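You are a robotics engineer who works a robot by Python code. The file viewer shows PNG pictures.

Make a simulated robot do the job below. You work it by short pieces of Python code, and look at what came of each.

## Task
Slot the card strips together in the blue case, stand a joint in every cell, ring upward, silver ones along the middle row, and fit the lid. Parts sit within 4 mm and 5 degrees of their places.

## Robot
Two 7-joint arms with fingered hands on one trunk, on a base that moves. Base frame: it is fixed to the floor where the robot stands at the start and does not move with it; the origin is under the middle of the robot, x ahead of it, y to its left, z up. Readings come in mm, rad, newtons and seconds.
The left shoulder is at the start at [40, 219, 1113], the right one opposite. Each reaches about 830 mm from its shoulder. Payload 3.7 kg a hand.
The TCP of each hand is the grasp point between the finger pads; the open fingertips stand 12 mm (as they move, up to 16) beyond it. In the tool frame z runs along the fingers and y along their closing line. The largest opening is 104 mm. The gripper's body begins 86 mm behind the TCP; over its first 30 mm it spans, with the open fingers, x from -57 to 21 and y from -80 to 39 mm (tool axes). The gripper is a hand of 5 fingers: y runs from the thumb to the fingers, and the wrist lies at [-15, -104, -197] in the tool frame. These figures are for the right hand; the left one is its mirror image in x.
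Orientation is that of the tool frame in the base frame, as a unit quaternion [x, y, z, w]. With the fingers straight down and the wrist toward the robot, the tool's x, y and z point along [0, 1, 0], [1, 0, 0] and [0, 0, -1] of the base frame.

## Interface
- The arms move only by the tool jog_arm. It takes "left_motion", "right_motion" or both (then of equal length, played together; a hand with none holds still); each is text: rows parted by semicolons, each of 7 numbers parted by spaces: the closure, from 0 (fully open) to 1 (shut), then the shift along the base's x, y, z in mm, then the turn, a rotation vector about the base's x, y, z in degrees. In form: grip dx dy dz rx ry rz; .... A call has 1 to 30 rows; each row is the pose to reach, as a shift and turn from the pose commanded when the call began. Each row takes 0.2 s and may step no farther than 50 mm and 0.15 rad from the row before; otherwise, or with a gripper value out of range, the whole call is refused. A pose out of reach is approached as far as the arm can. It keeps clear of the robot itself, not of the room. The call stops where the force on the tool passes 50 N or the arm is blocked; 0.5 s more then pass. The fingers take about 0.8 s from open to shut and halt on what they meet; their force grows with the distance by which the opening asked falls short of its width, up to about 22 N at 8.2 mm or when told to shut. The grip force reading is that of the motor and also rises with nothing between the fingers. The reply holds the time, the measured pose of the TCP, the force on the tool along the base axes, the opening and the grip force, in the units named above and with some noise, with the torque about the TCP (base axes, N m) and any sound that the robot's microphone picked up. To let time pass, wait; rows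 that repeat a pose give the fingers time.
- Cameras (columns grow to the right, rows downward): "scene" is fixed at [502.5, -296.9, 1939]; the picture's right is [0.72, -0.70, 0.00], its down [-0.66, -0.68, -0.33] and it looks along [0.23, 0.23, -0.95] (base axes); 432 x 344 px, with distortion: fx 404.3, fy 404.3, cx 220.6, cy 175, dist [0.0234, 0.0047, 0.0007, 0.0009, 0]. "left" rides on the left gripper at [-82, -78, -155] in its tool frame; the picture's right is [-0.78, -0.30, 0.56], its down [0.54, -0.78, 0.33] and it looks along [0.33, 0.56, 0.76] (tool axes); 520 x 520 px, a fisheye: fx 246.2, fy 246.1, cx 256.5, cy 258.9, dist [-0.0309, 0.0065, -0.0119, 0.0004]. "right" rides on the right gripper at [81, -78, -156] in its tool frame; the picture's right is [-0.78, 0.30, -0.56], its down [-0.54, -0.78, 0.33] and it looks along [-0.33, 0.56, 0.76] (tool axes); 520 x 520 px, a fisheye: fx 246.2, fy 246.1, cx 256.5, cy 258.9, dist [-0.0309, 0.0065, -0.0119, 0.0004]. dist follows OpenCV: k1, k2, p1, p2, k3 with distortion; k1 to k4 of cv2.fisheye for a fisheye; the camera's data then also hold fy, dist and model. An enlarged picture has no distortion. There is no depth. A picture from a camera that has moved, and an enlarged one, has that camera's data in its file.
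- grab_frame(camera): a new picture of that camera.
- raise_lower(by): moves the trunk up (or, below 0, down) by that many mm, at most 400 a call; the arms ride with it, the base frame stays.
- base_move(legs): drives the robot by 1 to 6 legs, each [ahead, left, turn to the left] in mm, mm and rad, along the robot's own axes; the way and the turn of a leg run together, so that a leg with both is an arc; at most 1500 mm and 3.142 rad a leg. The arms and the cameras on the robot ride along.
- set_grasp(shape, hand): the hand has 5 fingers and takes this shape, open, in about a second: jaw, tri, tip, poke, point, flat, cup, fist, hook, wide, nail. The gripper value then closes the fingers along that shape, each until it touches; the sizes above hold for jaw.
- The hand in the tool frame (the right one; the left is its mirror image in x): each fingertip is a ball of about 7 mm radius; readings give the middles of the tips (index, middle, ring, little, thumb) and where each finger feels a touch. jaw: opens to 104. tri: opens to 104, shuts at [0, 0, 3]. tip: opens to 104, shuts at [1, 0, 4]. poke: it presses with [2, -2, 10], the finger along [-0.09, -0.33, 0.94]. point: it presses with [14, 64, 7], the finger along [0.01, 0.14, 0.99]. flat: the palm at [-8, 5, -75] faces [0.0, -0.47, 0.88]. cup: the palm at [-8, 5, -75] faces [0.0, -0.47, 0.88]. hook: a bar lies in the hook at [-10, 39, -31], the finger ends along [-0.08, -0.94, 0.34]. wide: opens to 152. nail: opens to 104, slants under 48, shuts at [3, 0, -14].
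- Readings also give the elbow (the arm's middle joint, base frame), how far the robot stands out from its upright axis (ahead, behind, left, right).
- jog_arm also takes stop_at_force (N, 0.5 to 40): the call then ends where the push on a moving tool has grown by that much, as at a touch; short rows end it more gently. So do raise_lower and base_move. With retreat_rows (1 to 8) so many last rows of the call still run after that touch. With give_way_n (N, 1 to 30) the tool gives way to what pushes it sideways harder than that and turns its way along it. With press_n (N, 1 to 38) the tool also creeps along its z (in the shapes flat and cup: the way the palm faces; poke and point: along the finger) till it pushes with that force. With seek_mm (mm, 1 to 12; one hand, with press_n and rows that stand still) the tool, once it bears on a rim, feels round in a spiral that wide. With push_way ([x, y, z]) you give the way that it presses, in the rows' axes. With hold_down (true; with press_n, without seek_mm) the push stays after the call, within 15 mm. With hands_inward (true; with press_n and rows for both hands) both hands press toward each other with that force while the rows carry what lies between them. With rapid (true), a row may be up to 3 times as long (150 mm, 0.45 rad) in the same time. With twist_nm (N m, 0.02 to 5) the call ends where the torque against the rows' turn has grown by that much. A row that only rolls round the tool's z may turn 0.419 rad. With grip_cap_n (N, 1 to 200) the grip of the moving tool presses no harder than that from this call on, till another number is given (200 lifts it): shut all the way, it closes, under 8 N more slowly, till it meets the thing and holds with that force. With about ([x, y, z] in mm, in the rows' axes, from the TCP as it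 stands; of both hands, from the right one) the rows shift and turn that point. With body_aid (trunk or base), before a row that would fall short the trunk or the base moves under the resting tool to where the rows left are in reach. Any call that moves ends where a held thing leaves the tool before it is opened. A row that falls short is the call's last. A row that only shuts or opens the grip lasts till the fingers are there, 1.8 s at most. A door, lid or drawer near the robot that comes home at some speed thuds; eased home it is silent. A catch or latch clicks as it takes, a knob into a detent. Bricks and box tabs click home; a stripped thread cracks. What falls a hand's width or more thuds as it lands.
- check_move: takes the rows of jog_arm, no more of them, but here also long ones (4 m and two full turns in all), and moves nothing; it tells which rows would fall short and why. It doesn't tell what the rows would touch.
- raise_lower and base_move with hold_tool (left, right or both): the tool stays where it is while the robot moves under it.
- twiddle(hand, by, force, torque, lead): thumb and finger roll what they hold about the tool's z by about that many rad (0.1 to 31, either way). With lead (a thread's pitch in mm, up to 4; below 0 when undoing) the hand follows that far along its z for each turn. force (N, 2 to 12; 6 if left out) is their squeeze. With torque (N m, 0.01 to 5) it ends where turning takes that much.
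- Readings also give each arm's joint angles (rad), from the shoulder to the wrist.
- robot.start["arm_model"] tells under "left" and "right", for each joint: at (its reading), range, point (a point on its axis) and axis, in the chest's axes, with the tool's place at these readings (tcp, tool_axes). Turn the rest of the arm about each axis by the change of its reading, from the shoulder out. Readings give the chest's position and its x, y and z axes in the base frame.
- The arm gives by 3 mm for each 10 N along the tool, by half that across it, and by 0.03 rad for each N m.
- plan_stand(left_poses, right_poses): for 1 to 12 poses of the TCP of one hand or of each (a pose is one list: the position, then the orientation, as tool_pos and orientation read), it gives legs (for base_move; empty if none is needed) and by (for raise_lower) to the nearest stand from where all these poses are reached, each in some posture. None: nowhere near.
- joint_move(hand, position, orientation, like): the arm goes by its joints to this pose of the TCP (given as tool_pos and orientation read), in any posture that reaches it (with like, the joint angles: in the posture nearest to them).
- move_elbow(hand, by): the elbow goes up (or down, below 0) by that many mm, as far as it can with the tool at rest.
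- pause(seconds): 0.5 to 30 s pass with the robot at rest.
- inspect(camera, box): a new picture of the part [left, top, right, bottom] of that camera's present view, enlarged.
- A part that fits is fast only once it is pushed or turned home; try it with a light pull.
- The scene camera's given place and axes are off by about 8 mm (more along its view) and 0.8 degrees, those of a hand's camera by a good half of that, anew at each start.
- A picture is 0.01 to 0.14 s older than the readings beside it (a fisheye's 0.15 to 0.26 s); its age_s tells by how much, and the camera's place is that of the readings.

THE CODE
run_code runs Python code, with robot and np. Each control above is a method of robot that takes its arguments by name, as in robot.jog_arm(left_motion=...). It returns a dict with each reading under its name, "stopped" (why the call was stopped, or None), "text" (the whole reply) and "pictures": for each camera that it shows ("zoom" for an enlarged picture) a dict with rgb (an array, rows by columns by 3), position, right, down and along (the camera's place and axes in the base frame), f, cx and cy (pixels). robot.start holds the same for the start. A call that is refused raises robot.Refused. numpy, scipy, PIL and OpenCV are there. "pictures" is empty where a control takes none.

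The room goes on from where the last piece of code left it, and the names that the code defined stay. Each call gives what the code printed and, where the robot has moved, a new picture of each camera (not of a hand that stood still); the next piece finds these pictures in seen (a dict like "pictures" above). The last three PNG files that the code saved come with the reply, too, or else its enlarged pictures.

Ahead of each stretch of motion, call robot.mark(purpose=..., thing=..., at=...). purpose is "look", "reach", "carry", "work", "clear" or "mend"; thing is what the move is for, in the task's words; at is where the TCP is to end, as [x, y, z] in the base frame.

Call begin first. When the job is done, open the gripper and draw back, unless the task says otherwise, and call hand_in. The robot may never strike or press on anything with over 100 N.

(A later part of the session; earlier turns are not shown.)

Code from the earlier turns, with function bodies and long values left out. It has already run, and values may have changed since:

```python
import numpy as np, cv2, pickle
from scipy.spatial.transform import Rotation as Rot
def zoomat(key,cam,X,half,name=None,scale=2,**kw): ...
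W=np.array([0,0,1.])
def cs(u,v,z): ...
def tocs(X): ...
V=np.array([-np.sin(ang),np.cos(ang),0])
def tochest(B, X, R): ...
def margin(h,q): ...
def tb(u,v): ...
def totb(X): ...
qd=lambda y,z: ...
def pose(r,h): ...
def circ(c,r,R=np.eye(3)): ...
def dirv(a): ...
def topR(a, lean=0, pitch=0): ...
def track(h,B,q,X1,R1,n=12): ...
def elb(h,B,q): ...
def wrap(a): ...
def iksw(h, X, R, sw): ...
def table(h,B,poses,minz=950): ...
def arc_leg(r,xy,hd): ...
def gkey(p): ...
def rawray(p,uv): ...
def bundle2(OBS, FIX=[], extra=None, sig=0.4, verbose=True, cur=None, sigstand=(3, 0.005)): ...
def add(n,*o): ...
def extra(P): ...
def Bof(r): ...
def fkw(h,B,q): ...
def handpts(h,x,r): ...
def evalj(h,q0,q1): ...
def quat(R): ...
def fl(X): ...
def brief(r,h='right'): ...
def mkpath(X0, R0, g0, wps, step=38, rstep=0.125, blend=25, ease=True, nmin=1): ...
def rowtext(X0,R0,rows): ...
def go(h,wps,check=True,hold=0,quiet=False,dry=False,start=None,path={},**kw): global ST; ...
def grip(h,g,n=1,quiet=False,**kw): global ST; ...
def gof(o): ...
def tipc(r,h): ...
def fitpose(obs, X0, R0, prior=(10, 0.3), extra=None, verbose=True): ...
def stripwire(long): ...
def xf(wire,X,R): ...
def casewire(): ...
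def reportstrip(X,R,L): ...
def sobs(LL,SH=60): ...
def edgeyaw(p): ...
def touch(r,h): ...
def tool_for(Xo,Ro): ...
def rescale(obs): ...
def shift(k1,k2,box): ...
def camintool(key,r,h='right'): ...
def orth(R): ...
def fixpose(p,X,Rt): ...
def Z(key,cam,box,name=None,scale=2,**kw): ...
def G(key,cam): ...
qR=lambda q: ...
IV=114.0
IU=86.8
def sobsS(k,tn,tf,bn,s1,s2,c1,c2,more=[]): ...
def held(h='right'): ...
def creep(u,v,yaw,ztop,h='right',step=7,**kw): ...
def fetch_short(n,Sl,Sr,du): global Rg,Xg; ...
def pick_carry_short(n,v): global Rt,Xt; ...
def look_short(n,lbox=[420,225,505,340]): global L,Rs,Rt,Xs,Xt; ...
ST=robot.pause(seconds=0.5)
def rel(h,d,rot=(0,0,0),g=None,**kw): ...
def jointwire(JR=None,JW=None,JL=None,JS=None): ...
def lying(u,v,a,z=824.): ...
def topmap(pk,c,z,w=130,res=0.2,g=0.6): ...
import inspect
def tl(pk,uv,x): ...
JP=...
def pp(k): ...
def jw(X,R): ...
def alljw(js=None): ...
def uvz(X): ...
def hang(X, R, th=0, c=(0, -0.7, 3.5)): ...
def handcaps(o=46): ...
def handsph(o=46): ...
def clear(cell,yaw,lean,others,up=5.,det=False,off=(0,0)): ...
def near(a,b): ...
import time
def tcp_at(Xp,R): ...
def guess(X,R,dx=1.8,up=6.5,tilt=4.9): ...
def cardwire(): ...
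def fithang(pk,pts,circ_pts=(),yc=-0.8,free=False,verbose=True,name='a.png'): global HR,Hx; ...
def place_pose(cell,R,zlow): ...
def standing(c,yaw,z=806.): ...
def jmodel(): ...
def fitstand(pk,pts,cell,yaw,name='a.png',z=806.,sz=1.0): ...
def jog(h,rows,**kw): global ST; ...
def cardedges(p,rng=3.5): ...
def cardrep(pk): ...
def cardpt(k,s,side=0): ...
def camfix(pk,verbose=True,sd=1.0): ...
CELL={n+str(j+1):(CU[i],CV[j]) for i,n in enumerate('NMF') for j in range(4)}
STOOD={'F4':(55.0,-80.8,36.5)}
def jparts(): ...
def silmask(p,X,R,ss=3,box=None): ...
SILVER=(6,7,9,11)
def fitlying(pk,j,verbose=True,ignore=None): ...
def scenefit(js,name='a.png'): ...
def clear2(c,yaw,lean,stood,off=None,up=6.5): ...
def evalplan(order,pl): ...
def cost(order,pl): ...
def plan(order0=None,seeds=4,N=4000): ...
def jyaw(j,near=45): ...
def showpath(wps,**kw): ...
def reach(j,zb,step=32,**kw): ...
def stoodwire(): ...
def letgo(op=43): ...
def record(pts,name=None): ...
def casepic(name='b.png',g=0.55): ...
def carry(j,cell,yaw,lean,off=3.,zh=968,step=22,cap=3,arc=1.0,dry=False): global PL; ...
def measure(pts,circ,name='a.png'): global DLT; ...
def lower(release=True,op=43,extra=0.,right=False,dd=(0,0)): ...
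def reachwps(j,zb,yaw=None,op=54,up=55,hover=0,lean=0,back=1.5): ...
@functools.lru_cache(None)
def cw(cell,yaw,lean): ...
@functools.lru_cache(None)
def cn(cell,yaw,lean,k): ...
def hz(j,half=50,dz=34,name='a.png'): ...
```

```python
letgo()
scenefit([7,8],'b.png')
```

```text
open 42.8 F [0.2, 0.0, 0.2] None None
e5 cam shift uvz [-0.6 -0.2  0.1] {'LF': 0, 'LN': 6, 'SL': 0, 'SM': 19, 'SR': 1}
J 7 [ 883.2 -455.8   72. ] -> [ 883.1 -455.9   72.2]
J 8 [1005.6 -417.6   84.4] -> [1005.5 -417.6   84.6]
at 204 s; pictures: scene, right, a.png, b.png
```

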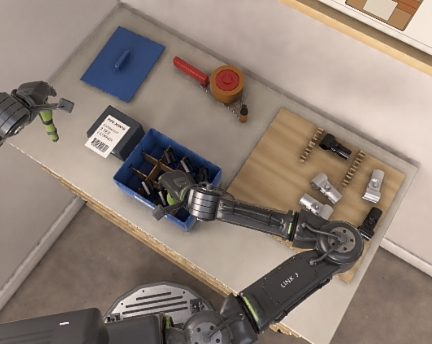

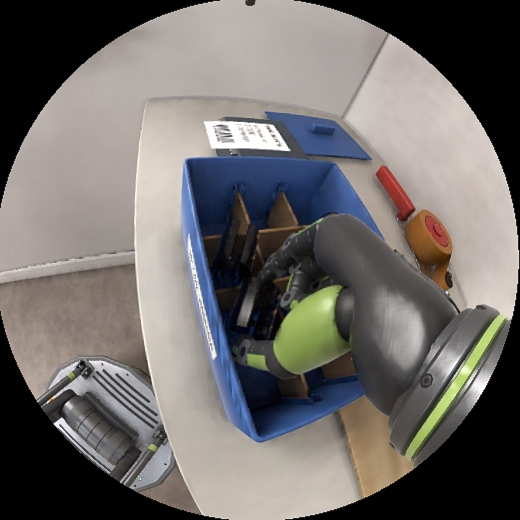

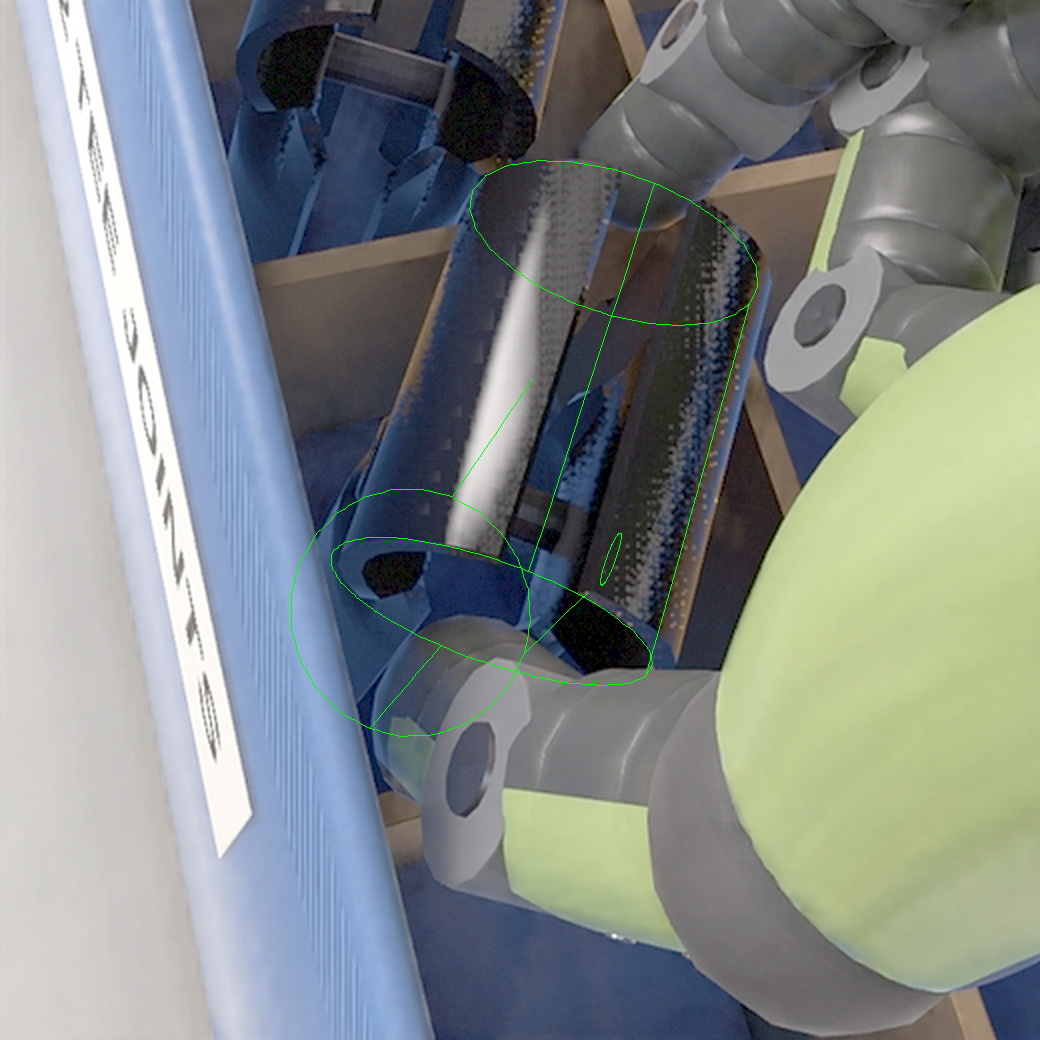

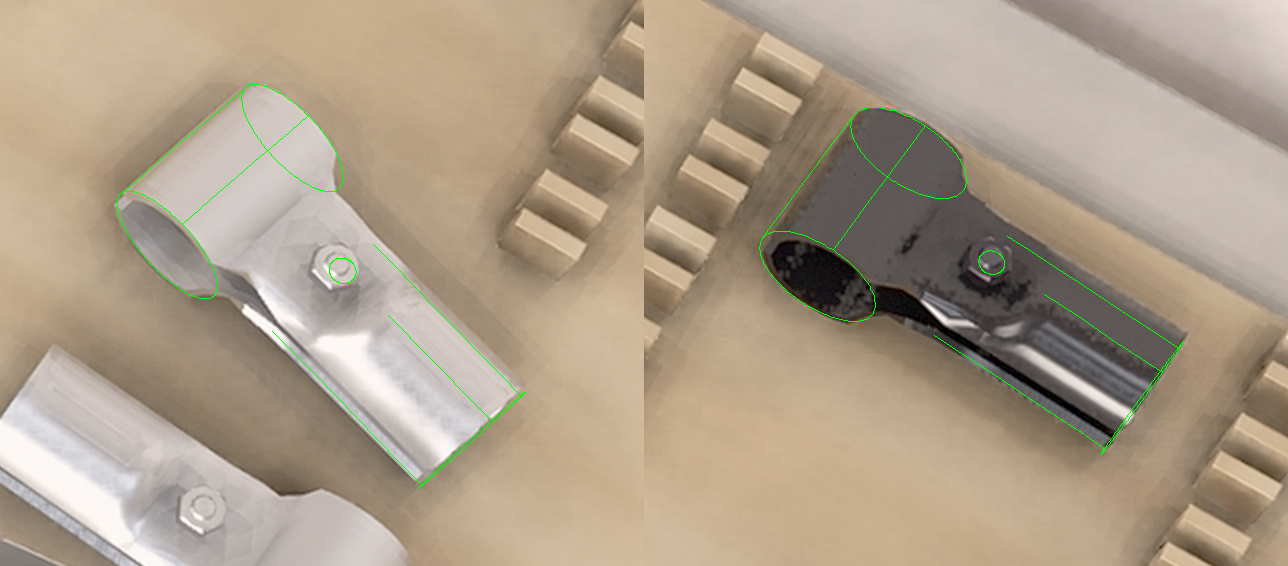

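```python
q=record(dict(A=(620,166),B=(497,555),C=(703,200),D=(594,592)))
assert np.hypot(*(q[:2]-[-54.6,-27.3]))<3.0
for y in (22,26,30,34,38): print(y,[np.round(clear2(CELL['M4'],y,l,list(STOOD.values()),off=3,up=5),1).tolist() for l in (10,15,20)],'N4',np.round(clear2(CELL['N4'],135,-25,[(*CELL['M4'],y)],off=-3,up=9),1),np.round(clear2(CELL['N4'],-45,25,[(*CELL['M4'],y)],off=3,up=9),1))
r=reach(7,820.3); casepic()
```

```text
N3 stands at [-54.3 -27.5  56.2 804.6] off target [ 1.2 -0.2] rms 0.61
22 [[12.6, 4.3], [14.7, 4.3], [15.3, 4.2]] N4 [2.5 2.8] [2.6 2.9]
26 [[9.9, 6.3], [11.9, 6.3], [13.3, 6.2]] N4 [2.5 2.7] [2.6 3. ]
30 [[7.2, 8.4], [9.2, 8.3], [10.9, 8.3]] N4 [2.5 2.7] [2.6 3. ]
34 [[4.6, 10.4], [6.5, 10.4], [8.2, 10.3]] N4 [2.5 2.8] [2.6 3.1]
38 [[2.1, 12.4], [3.9, 12.1], [5.6, 11.8]] N4 [2.5 2.8] [2.6 3.1]
t 208.3 stopped None | tcp uvz [ 884.2 -457.6  825.8] case [ 237.  -361.3] yaw -17.8 z-axis [-0.002, -0.005, -1.0] | F [0.5, -0.2, 0.6] M [-0.03, -0.01, 0.01] open 53.0 gf 0.0
   q [1.35, 1.61, -1.65, 1.76, 0.85, -1.12, 1.44] elbow [ 584. -643. 1107.] chest z 1109.5 tips [[0.2, 35.0, 2.9], [-8.9, -4.5, -46.9], [-24.4, -6.4, -55.2], [-37.2, -9.0, -61.1], [0.2, -35.1, 3.4]]
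   > right joints allow a turn about the tool's z of: [2.269, -2.443]
   err [0.7 0.2 2.2] [-0.32, 0.01, 0.08] rows 21
at 208 s; pictures: scene, right, a.png, b.png
```

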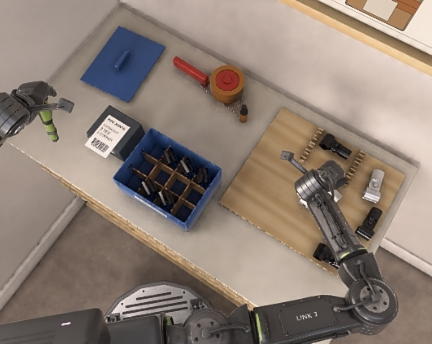

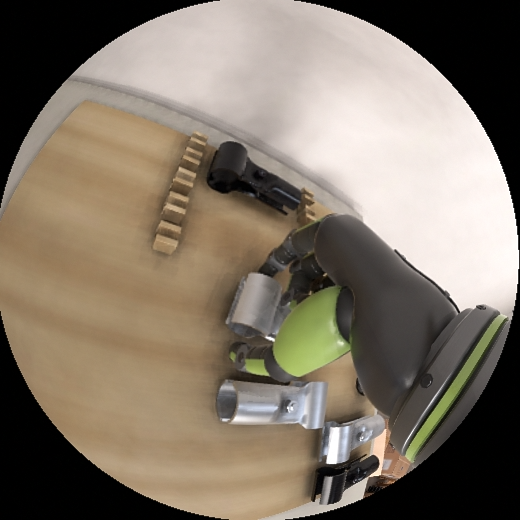

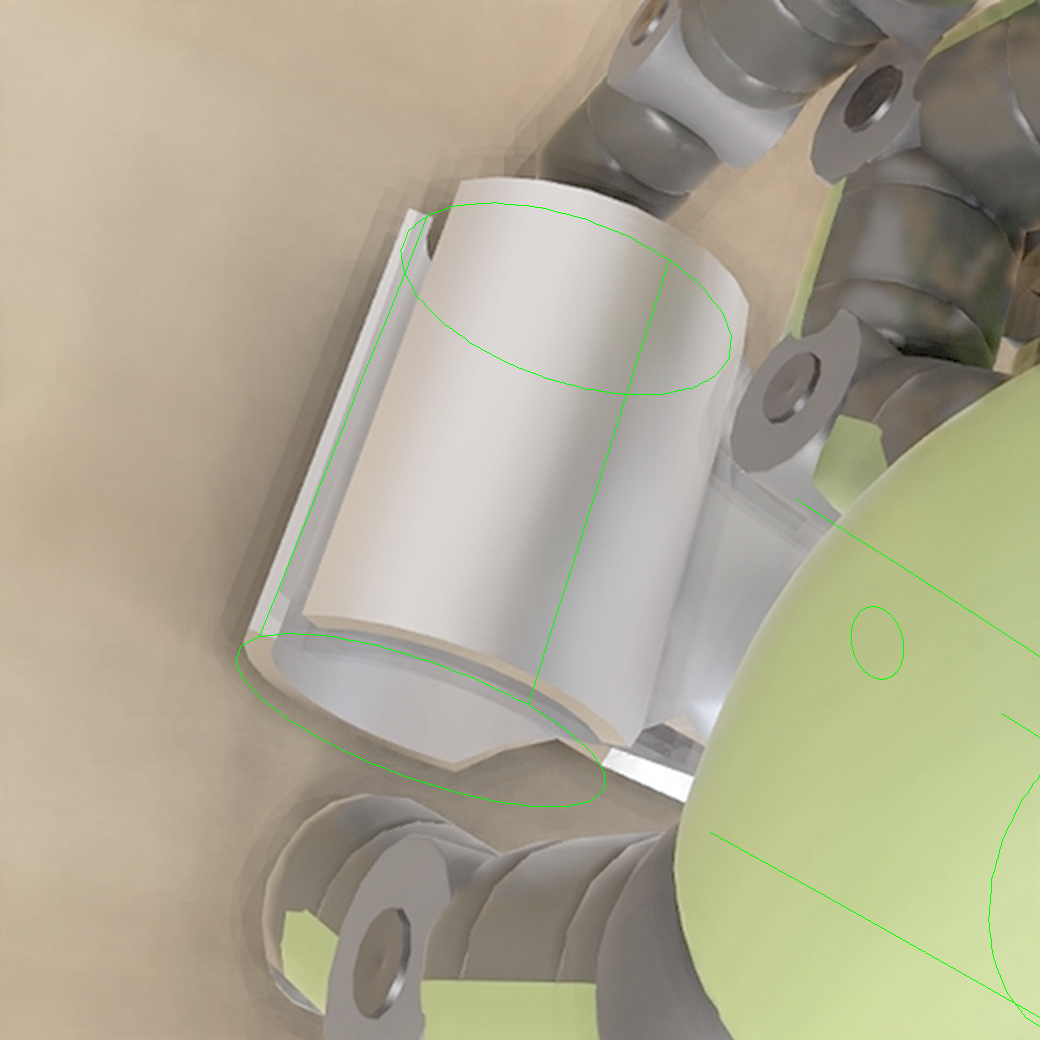

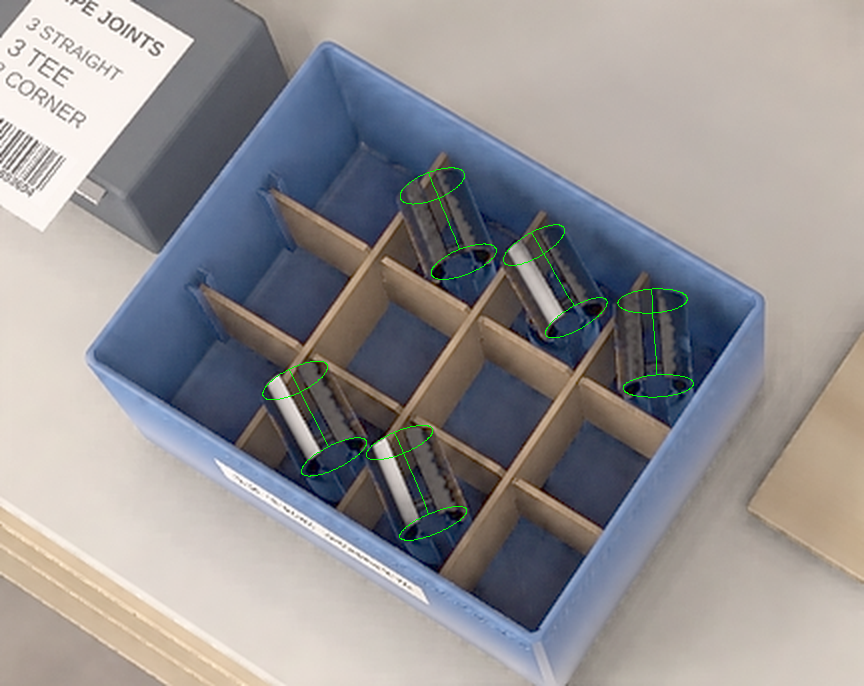

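```python
r=carry(7,'M4',31,15,off=3,cap=4.5,zh=964); hz(7,50,32)
```

```text
CHECK 27 every row is in reach
{'step': 23, 'rstep': 0.135}
closed: open 38.7 gf 4.4 [[-0.1, 19.0, 4.8], None, None, None, [-0.1, -20.2, 3.3]]
t 215.8 stopped None | tcp uvz [ 645.4 -175.8  966.3] case [ -1.8 -79.6] yaw 31.0 z-axis [0.127, -0.219, -0.967] | F [-0.7, 0.0, -1.2] M [-0.02, 0.0, 0.01] open 37.9 gf 4.8
   q [1.81, 0.92, -1.63, 2.34, 1.11, -1.79, 1.45] elbow [ 679. -454. 1160.] chest z 1111.5 tips [[0.3, 25.3, 2.5], [-9.6, -2.9, -54.7], [-24.6, -6.0, -62.9], [-37.4, -6.7, -69.1], [-0.1, -25.9, 3.5]]
   > left_mean force: [0.02, 0.04, -0.18]
   > right_mean force: [0.3, -0.18, -1.67]
   > right_touch: [[-0.4, 19.7, 2.5], -, -, -, [-0.2, -19.4, 2.6]]
   > right joints allow a turn about the tool's z of: [1.745, -4.189]
   err [-0.5 -0.5 -0.9] [0.05, 0.42, 0.03] rows 30
hw7 cam shift uvz [-1.6  0.6 -0.2] {'LF': 27, 'LN': 50, 'SL': 0, 'SM': 40, 'SR': 45}
at 216 s; pictures: scene, right, a.png
```

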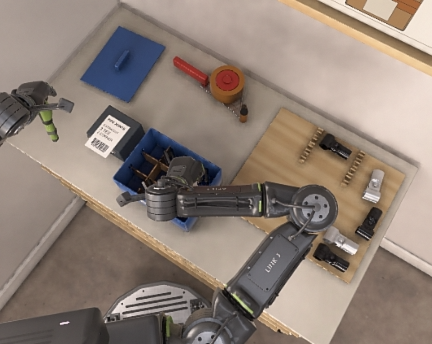

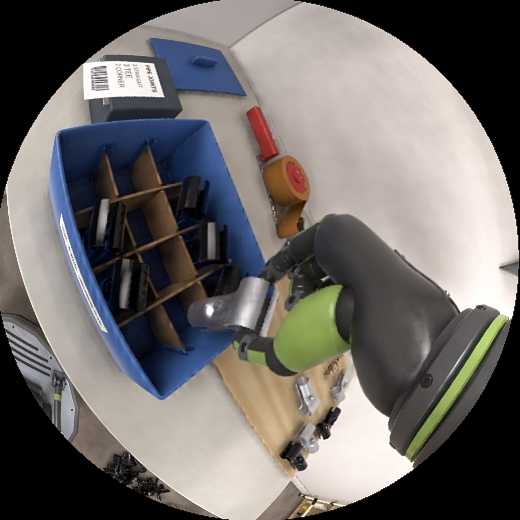

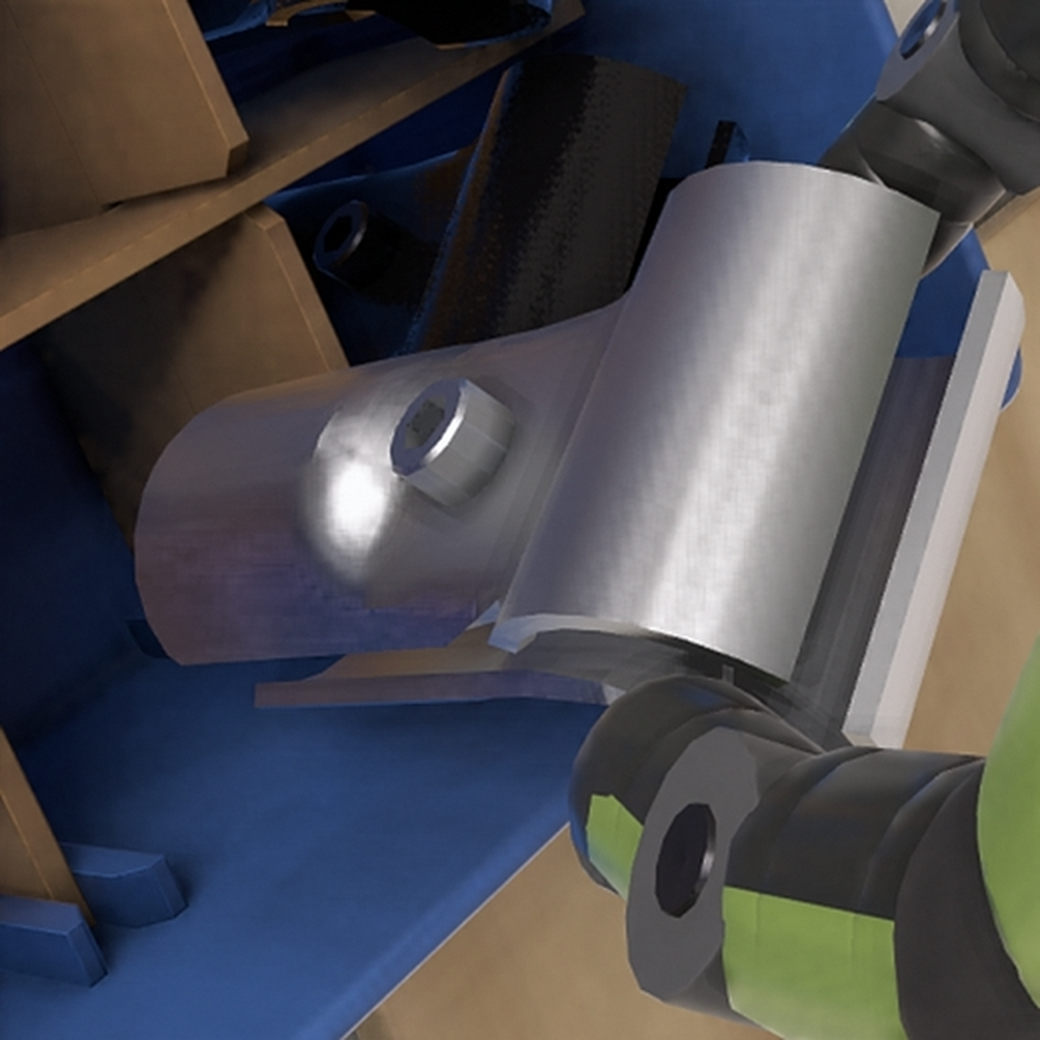

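```python
measure(dict(A=(939,213),B=(791,680),C=(1007,272),D=(870,738),E=(181,665),F=(256,709),H=(424,423)),[(135,555),(148,485),(192,421)],name=None)
```

```text
ring centre tool [-0.9  0.   6.4] pinch in joint frame [-0.9  2.8 -1.7] model [ 4.3  4.6 77.  15.1] rms 1.29
foot-pinch (xh,y,z) [ -8.2   0.4 -79.5] tilt top->xh 4.7, ->y 0.3 foot case [  2.1 -87.5 883.6] ring case [ -0.5 -81.7 960.3]
move uvz [ -0.5   4.1 -77.5] final pinch [ -4.3 -75.8 885.3] clear wall/neighbour [12.8 10.5]
at 216 s; pictures: none, as the robot has not moved
```

```python
lower(right=True,extra=0.2)
```

```text
righting [ 2.7 -6.  -0.9]
down: F [-1.3, -0.4, 0.3] open 37.9 stopped None tcp [  0.8 -81.2 888.3]
d7 cam shift uvz [-1.1  0.8 -1.1] {'LF': 4, 'LN': 20, 'SL': 0, 'SM': 0, 'SR': 32}
open 43.1 F [0.2, -0.1, -0.1] None None
e7 cam shift uvz [0.2 0.5 0.2] {'LF': 3, 'LN': 24, 'SL': 0, 'SM': 0, 'SR': 27}
at 220 s; pictures: scene, right, b.png, a.png
```

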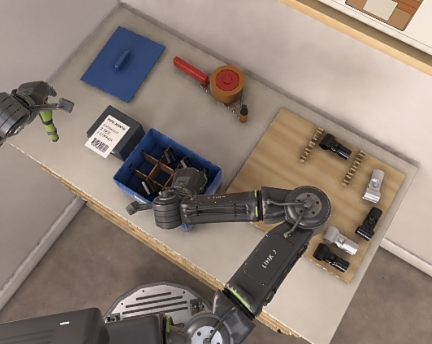

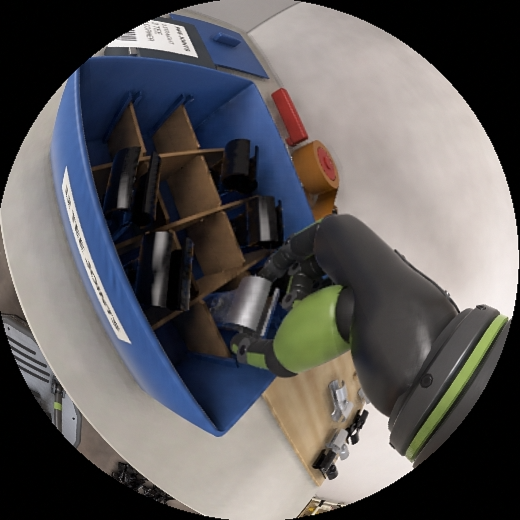

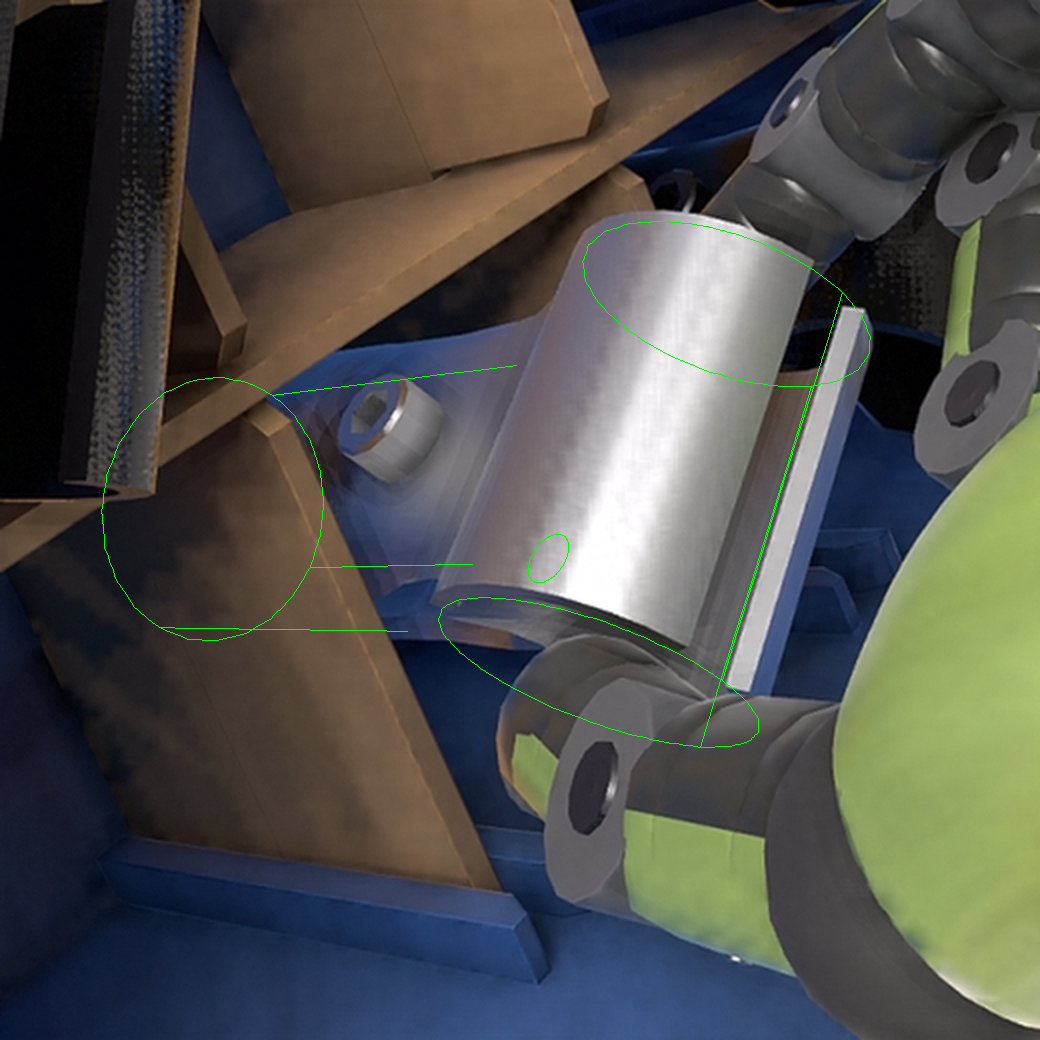

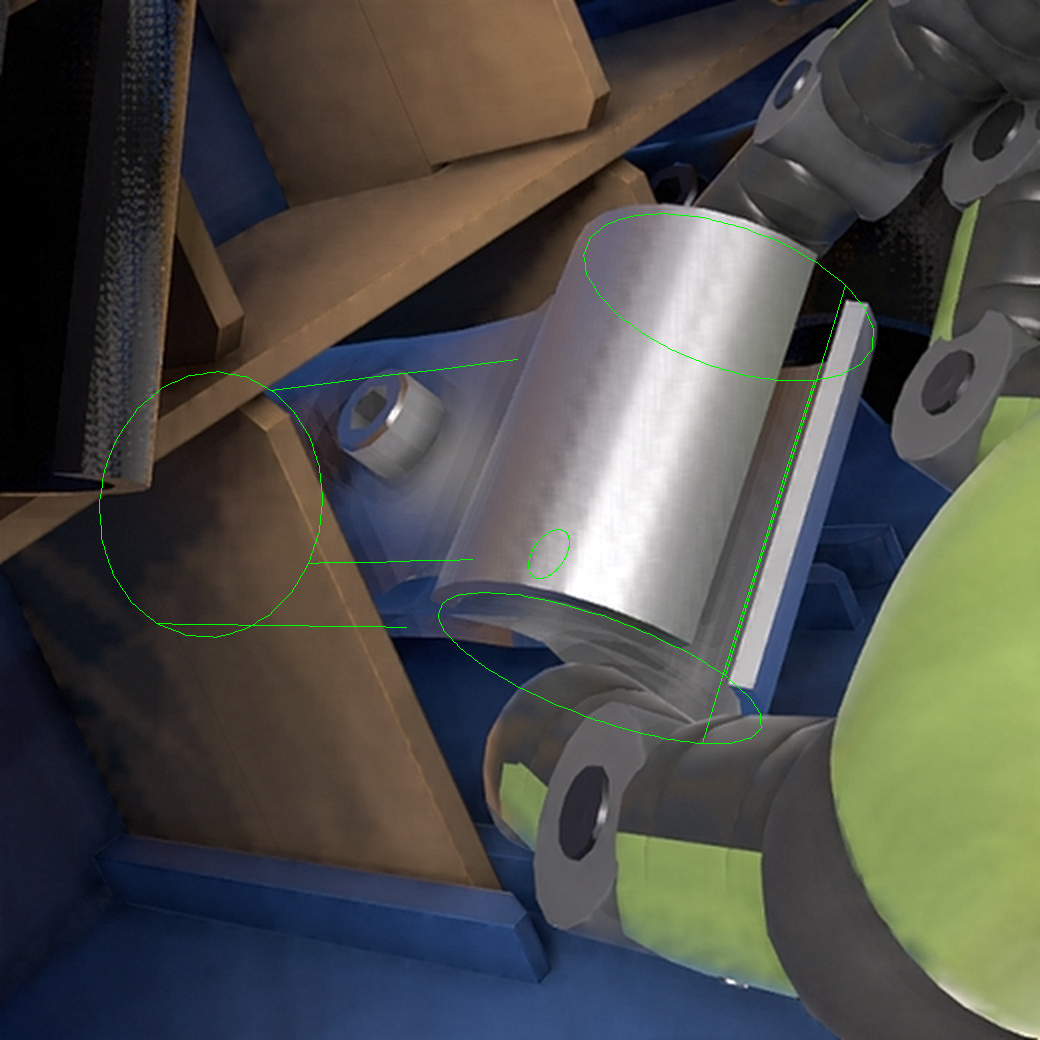

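```python
q=record(dict(A=(817,256),B=(692,643),C=(868,303),D=(753,689),H=(370,408)))
assert np.hypot(*(q[:2]-[0,-81.9]))<3.0
def canreach(ps):
    X0,R0=pose(ST,'right'); rows=['1 '+' '.join('%.1f'%x for x in np.r_[Xp-X0,np.degrees(Rot.from_matrix(Rp@R0.T).as_rotvec())]) for Xp,Rp in ps]
    return robot.check_move(right_motion='; '.join(rows))['text'].split('\n')[0][:300]
for c,y,l in (('M1',-22,-15),('F1',-45,-25),('N1',45,-25),('N4',135,-25),('N4',-45,25)):
    print(c,y,l,canreach([(cs(*CELL[c],z),topR(y,l)) for z in (1020,890)]))
plan(None,3,2000)
r=reach(6,820.3); casepic()
```

```text
M4 stands at [  0.9 -82.5  30.7 804.5] off target [0.9 0.3] rms 0.61
M1 -22 -15 every row is in reach
F1 -45 -25 every row is in reach
N1 45 -25 every row is in reach
N4 135 -25 every row is in reach
N4 -45 25 every row is in reach
1.76 N4(135,-25)1.3 M2(105,0)22.5 M1(-22,-15)14.7 F1(-45,-25)2.1 N1(45,-25)2.1 M3(45,-10)12.2
1.77 N4(135,-25)1.3 M2(60,0)13.2 M3(45,-10)13.3 M1(-22,-10)12.9 F1(-45,-25)2.1 N1(45,-25)2.1
1.78 F1(-45,-25)2.1 M2(75,0)18.4 N4(135,-25)1.3 M3(38,0)11.6 M1(-30,-20)10.9 N1(45,-25)2.2
t 223.6 stopped None | tcp uvz [ 807.6 -512.2  825. ] case [ 160.4 -416. ] yaw -3.2 z-axis [0.007, -0.002, -1.0] | F [-0.1, 0.5, 0.3] M [0.01, 0.02, 0.0] open 53.1 gf 0.1
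   q [1.65, 1.98, -1.91, 2.02, 0.84, -0.96, 1.09] elbow [ 482. -707. 1093.] chest z 1105.9 tips [[0.1, 34.6, 3.7], [-8.8, -3.9, -48.1], [-25.0, -7.1, -55.5], [-36.2, -8.2, -61.6], [-0.3, -34.7, 2.5]]
   > right joints allow a turn about the tool's z of: [2.269, -3.491]
   err [-0.1 -0.2  1.4] [-0.04, -0.41, 0.44] rows 18
at 224 s; pictures: scene, right, a.png, b.png
```

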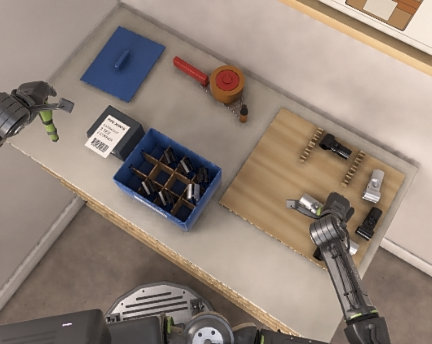

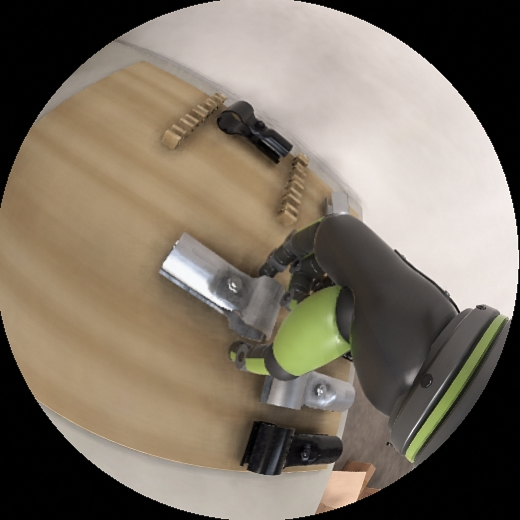

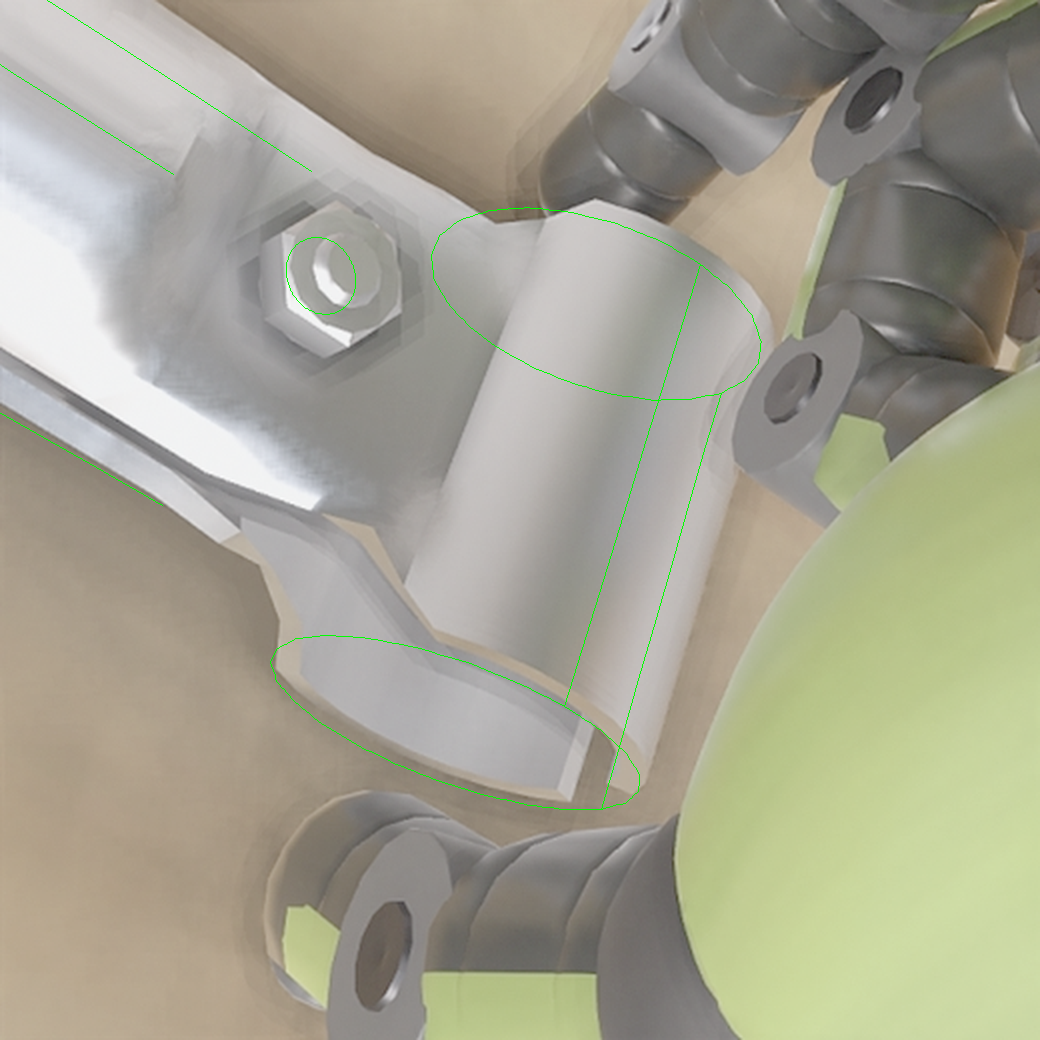

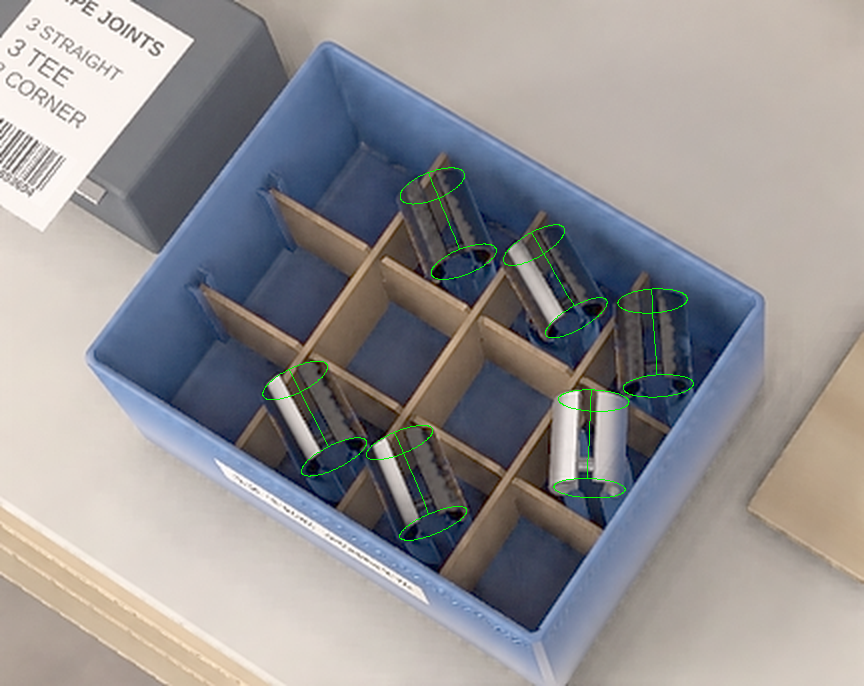

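```python
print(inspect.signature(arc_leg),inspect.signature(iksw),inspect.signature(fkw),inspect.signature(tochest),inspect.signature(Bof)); print(Bof(ST))
LC=tb(910,270)
def pl(X,R): return np.r_[X,quat(R)].tolist()
for h,ypick,yplace in (('right',95,0),('right',95,180),('left',95,0),('left',95,180),('left',-85,0),('left',5,-90),('right',5,90)):
    ps=[pl(LC+826*W,topR(ypick)),pl(LC+960*W,topR(ypick)),pl(cs(0,0,960),topR(yplace)),pl(cs(0,0,928),topR(yplace))]
    r=robot.plan_stand(**{h+'_poses':ps}); 
    t=r['text'].split('\n')[0] if isinstance(r,dict) else r
    out=''
    if isinstance(r,dict) and r.get('legs'):
        x,y,th=ST['robot x, y, heading']
        for a,l,tn in r['legs']:
            if abs(tn)>1e-6 and (abs(a)+abs(l))>0: S_,C_=np.sin(tn)/tn,(1-np.cos(tn))/tn; a,l=a*S_-l*C_,a*C_+l*S_
            x+=a*np.cos(th)-l*np.sin(th); y+=a*np.sin(th)+l*np.cos(th); th+=tn
        out=(totb(np.array([x,y,0])).round(),round(np.degrees(th)-13.87,1))
    print(h,ypick,yplace,t[:200],out)
print(ST['left_joint angles'],uvz(np.array(ST['left_elbow'])),[ (j['range']) for j in robot.start['arm_model']['left']['joints']] if 'joints' in robot.start['arm_model']['left'] else robot.start['arm_model']['left'])
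```

```text
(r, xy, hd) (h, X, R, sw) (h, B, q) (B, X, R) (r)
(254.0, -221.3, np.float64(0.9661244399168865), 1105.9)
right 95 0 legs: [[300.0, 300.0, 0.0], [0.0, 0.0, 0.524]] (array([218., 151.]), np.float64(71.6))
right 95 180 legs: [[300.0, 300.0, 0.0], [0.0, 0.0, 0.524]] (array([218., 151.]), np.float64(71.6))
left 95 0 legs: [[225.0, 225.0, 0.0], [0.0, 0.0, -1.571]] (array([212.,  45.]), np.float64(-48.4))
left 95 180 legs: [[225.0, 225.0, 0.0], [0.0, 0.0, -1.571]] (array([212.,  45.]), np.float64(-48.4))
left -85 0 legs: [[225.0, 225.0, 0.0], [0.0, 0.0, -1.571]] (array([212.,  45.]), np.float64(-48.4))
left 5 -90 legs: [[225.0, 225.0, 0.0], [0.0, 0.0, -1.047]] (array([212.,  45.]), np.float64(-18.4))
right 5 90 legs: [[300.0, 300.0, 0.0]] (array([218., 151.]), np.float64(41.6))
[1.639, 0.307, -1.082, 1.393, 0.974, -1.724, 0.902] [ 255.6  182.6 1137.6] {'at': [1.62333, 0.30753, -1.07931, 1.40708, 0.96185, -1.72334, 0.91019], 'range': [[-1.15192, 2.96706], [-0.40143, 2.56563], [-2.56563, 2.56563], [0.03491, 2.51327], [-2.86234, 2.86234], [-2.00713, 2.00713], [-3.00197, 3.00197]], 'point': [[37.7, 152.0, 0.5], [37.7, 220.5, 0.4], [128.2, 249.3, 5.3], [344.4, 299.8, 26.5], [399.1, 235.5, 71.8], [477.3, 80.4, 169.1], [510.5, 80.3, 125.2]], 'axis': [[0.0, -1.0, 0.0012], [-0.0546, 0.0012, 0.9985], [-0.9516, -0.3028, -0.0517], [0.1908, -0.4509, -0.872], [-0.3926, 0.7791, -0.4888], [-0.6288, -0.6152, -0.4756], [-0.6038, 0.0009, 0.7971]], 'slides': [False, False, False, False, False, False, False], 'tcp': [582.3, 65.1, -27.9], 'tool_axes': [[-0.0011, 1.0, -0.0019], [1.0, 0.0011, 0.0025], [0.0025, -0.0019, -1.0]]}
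at 224 s; pictures: scene
```

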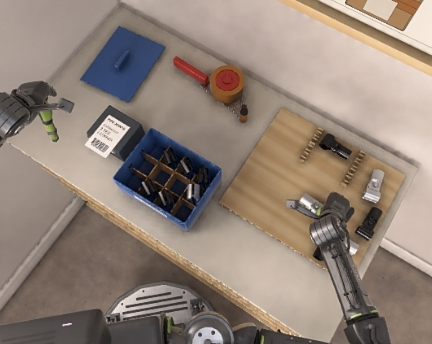

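```python
B=Bof(ST)
Xc,Rc=tochest(B,*pose(ST,'right'))
o=iksw('right',Xc,Rc,0.5); print(type(o),o)
o=fkw('right',B,np.array(ST['right_joint angles'])); print(type(o),[np.shape(x) for x in o]); print(o)
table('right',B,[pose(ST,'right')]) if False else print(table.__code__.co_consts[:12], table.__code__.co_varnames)
```

```text
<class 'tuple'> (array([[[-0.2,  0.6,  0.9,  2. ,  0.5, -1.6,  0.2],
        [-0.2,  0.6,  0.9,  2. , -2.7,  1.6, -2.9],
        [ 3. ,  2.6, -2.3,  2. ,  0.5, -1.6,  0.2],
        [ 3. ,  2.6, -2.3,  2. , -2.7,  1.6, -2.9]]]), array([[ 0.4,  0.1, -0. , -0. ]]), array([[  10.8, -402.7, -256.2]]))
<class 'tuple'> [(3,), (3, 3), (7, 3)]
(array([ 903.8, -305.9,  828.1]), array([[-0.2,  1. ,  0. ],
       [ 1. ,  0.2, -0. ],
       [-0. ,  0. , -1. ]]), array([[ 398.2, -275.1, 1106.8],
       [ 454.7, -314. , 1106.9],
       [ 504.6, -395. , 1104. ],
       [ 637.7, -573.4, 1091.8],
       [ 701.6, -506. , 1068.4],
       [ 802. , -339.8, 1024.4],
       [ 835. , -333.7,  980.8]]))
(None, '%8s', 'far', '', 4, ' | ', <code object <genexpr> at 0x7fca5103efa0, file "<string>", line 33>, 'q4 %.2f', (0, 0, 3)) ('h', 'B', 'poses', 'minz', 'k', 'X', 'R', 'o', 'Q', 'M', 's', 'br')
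at 224 s; pictures: none, as the robot has not moved
```

```python
SW=np.linspace(-np.pi,np.pi,49)[:-1]
def standB(u,v,hd,z=1112):
    X=tb(u,v); return (X[0],X[1],np.radians(hd+13.87),z)
def bestm(h,B,X,R,br=0,det=False):
    o=iksw(h,*tochest(B,X,R),SW)
    if o is None or o[0] is None: return -9
    Q,M,E=o; c,s=np.cos(B[2]),np.sin(B[2]); Ew=np.c_[B[0]+c*E[:,0]-s*E[:,1],B[1]+s*E[:,0]+c*E[:,1],B[3]+E[:,2]]
    ok=(Ew[:,2]>960)&(Ew@V<330); m=np.where(ok,M[:,br],-9); m=np.minimum(m,Q[:,br,3]-0.45); i=m.argmax()
    return (m[i],Q[i,br].round(2),uvz(Ew[i]).round()) if det else m[i]
print(tb(100,0),totb(tb(100,0)))
def lidposes(yp,yq,pitch=0):
    return [(LC+826*W,topR(yp,0,pitch)),(LC+960*W,topR(yp,0,pitch)),((LC+cs(0,0,0))/2+970*W,topR((yp+yq)/2,0,pitch)),(cs(0,0,928),topR(yq,0,pitch))]
t0=time.time()
for h,yp,yq in (('right',95,0),('right',95,180),('left',95,0),('left',-85,0),('left',5,-90),('right',5,90)):
    res=[]
    for v in range(-150,151,50):
        for hd in (range(10,91,20) if h=='right' else range(-70,21,15)):
            for z in (1112,):
                B=standB(198,v,hd,z); m=[]
                for X,R in lidposes(yp,yq):
                    m.append(bestm(h,B,X,R))
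                    if m[-1]<-1: break
                res.append((round(min(m),2),v,hd,z,np.round(m,2).tolist()))
    print(h,yp,yq,sorted(res)[::-1][:5],round(time.time()-t0))
```

```text
[97.1 24.   0. ] [100.   0.]
right 95 0 [(np.float64(0.1), 150, 70, 1112, [0.73, 0.56, 0.37, 0.1]), (np.float64(0.03), 50, 90, 1112, [0.58, 0.56, 0.34, 0.03]), (np.float64(-0.02), 150, 90, 1112, [0.62, 0.4, 0.34, -0.02]), (np.float64(-0.04), 150, 50, 1112, [0.45, 0.49, 0.4, -0.04]), (np.float64(-0.05), 100, 70, 1112, [0.68, 0.65, 0.32, -0.05])] 0
right 95 180 [(np.float64(0.35), 0, 70, 1112, [0.46, 0.51, 0.35, 0.41]), (np.float64(0.32), -100, 90, 1112, [0.39, 0.43, 0.32, 0.4]), (np.float64(0.31), 100, 50, 1112, [0.32, 0.37, 0.31, 0.46]), (np.float64(0.27), -50, 70, 1112, [0.27, 0.32, 0.38, 0.4]), (np.float64(0.26), 150, 50, 1112, [0.45, 0.49, 0.26, 0.45])] 0
left 95 0 [(np.float64(0.29), 150, -40, 1112, [0.42, 0.39, 0.29, 0.51]), (np.float64(0.26), 0, -25, 1112, [0.26, 0.32, 0.31, 0.43]), (np.float64(0.25), -50, -25, 1112, [0.25, 0.31, 0.29, 0.29]), (np.float64(0.22), 150, -70, 1112, [0.81, 0.69, 0.29, 0.22]), (np.float64(0.22), 100, -40, 1112, [0.48, 0.45, 0.22, 0.47])] 1
left -85 0 [(np.float64(0.34), 150, -55, 1112, [0.48, 0.53, 0.34, 0.36]), (np.float64(0.31), 100, -55, 1112, [0.47, 0.49, 0.33, 0.31]), (np.float64(0.27), 50, -40, 1112, [0.29, 0.34, 0.27, 0.36]), (np.float64(0.22), 150, -70, 1112, [0.56, 0.4, 0.26, 0.22]), (np.float64(0.17), 100, -40, 1112, [0.42, 0.42, 0.17, 0.47])] 1
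left 5 -90 [(np.float64(0.48), -100, -10, 1112, [0.48, 0.52, 0.61, 0.68]), (np.float64(0.44), -100, -25, 1112, [0.76, 0.74, 0.57, 0.44]), (np.float64(0.42), -50, -10, 1112, [0.58, 0.62, 0.42, 0.74]), (np.float64(0.41), -150, -25, 1112, [0.63, 0.67, 0.72, 0.41]), (np.float64(0.36), 0, -40, 1112, [0.68, 0.68, 0.39, 0.36])] 1
right 5 90 [(np.float64(0.41), 100, 30, 1112, [0.41, 0.46, 0.62, 0.45]), (np.float64(0.32), 150, 30, 1112, [0.62, 0.66, 0.6, 0.32]), (np.float64(0.22), 0, 50, 1112, [0.53, 0.57, 0.47, 0.22]), (np.float64(0.19), 100, 50, 1112, [0.84, 0.68, 0.4, 0.19]), (np.float64(0.18), -50, 50, 1112, [0.21, 0.27, 0.54, 0.18])] 2
at 224 s; pictures: none, as the robot has not moved
```

```python
XL,RL=pose(ST,'left'); hd=ST['robot x, y, heading'][2]; FW=np.array([np.cos(hd),np.sin(hd),0]); LF_=np.array([-np.sin(hd),np.cos(hd),0]); Bxy=np.r_[ST['robot x, y, heading'][:2],0]
print((XL-Bxy)@FW,(XL-Bxy)@LF_)
XT=Bxy+400*FW+240*LF_+1030*W; dL=XT-XL; rl=np.array([0,0,20.])
def leftrows(n,m=12):
    s=np.minimum(np.arange(1,n+1)/m,1); s=s*s*(3-2*s)
    return '; '.join('0 '+' '.join('%.2f'%x for x in np.r_[dL*f,rl*f]) for f in s)
print(robot.check_move(left_motion=leftrows(14))['text'])
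RT=Rot.from_rotvec(np.radians(rl)).as_matrix()@RL
o=iksw('left',*tochest(Bof(ST),XT,RT),SW); Q,M,E=o
for i in np.where(M[:,0]>0)[0][::2]: print(Q[i,0].round(2).tolist(),M[i,0].round(2),E[i].round())
print(uvz(XT))
```

```text
585.3117009509558 61.11221424477161
every row is in reach
left fingertips at the last pose, as now bent (base frame): [[295.0, 303.0, 1030.0], [270.0, 247.0, 1079.0], [254.0, 247.0, 1087.0], [243.0, 248.0, 1093.0], [265.0, 189.0, 1030.0]]
[1.56, 1.02, -1.06, 2.29, 1.23, -1.94, 1.43] 0.06 [220. 481.   9.]
[2.01, 1.08, -1.57, 2.29, 1.34, -1.71, 1.5] 0.22 [191. 490.  72.]
[2.45, 1.02, -2.09, 2.29, 1.43, -1.47, 1.55] 0.22 [161. 481. 135.]
[2.75, 0.87, -2.46, 2.29, 1.51, -1.22, 1.58] 0.11 [134. 454. 194.]
[ 332.7  172.9 1030. ]
at 224 s; pictures: scene
```

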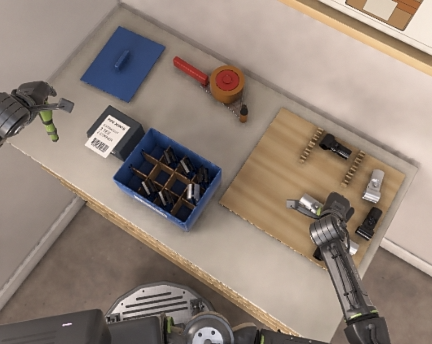

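```python
def carry(j,cell,yaw,lean,off=3.,zh=964,step=22,cap=4.5,arc=1.0,dry=False,left=False,half=50,dz=30):
    global PL
    col='silver' if j in SILVER else 'black'
    def mk():
        X0,R0=pose(ST,'right'); s=-dirv(JP[j][2])*arc; Rp=topR(yaw,lean); xh=dirv(yaw+90)
        Xpin=cs(*CELL[cell],0)+off*xh
        sl=Rot.from_matrix(Rp@R0.T).as_rotvec(); Rs=lambda f:Rot.from_rotvec(sl*f).as_matrix()@R0
        A=X0+36*s+114*W; Bp=Xpin+1017*W
        d=Bp-A; d[2]=0; f=next(f for f in np.linspace(0,1,101) if (tocs(A+f*d)[1]>-IV-50 and tocs(A+f*d)[0]<IU+50) or f==1)
        M=A+f*d; M[2]=1017
        fr=np.linalg.norm(M-A)/(np.linalg.norm(M-A)+np.linalg.norm(Bp-M))
        wps=[(X0+10*s+35*W,R0,1.0),(X0+28*s+72*W,R0,1.0),(A,R0,1.0),(tcp_at(M,Rs(fr)),Rs(fr),1.0),(tcp_at(Bp,Rp),Rp,1.0,12),(tcp_at(Xpin+zh*W,Rp),Rp,1.0)]
        st=step
        while len(mkpath(X0,R0,1.0,wps,step=st,rstep=0.135))>27 and st<45: st+=1
        return wps,dict(step=st,rstep=0.135),tcp_at(Xpin+888*W,Rp),len(mkpath(X0,R0,1.0,wps,step=st,rstep=0.135))
    wps,pa,Xe,n=mk(); t=go('right',wps,dry=True,path=pa); print(pa)
    if dry or 'every row is in reach' not in t: return
    r=grip('right',1.0,grip_cap_n=cap,quiet=True)
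    print('closed: open',r['right_opening'],'gf',r['right_grasp_force'],r.get('right_touch'))
    assert 33<r['right_opening']<41
    PL=(j,cell,yaw,lean); wps,pa,Xe,n=mk()
    robot.mark(purpose='carry',thing=col+' joint',at=Xe.tolist())
    r=go('right',wps,hold=3,path=pa,**(dict(left_motion=leftrows(n+3)) if left else {}))
    X,R=pose(ST,'right')
    zoomat('h%d'%j,'right',X-dz*W,half,'a.png',gamma=0.5 if col=='black' else 0.8)
    zoomat('hw%d'%j,'right',X-70*W,90,None); camfix('hw%d'%j)
    del JP[j]
    return r
r=carry(6,'M1',-22,-15,off=-3,left=True,half=46,dz=22)
print(uvz(pose(ST,'left')[0]),uvz(np.array(ST['left_elbow'])))
```

```text
CHECK 27 every row is in reach
{'step': 27, 'rstep': 0.135}
closed: open 35.4 gf 4.8 [[0.1, 19.6, 4.0], None, None, None, [-0.2, -20.6, 3.0]]
t 232.1 stopped None | tcp uvz [646.  -18.  966.6] case [-1.1 78.3] yaw -22.4 z-axis [0.095, 0.237, -0.967] | F [-0.8, 0.6, -1.2] M [0.01, 0.01, 0.0] open 34.9 gf 4.5
   q [1.95, 0.39, -1.87, 1.82, 1.31, -1.73, 2.57] elbow [ 644. -298. 1213.] chest z 1107.6 tips [[0.3, 24.7, 4.3], [-9.3, -3.0, -56.1], [-25.5, -6.2, -62.6], [-35.5, -6.0, -69.1], [-1.1, -26.2, 3.4]]
   > left_mean force: [0.01, -0.09, 0.12]
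   > right_mean force: [0.0, -0.12, -1.68]
   > right_touch: [[0.7, 19.3, 4.3], -, -, -, [-1.0, -19.8, 2.3]]
   > left joints allow a turn about the tool's z of: [4.189, -1.92]
   > right joints allow a turn about the tool's z of: [0.698, -1.92]
   err [-0.2 -0.6 -0.5] [-0.15, 0.15, -0.36] rows 30
hw6 cam shift uvz [-0.1  0.7 -0.8] {'LF': 10, 'LN': 17, 'SL': 30, 'SM': 7, 'SR': 0}
[ 331.6  172.5 1031.1] [  25.2  229.9 1145.9]
at 232 s; pictures: scene, right, left, a.png
```

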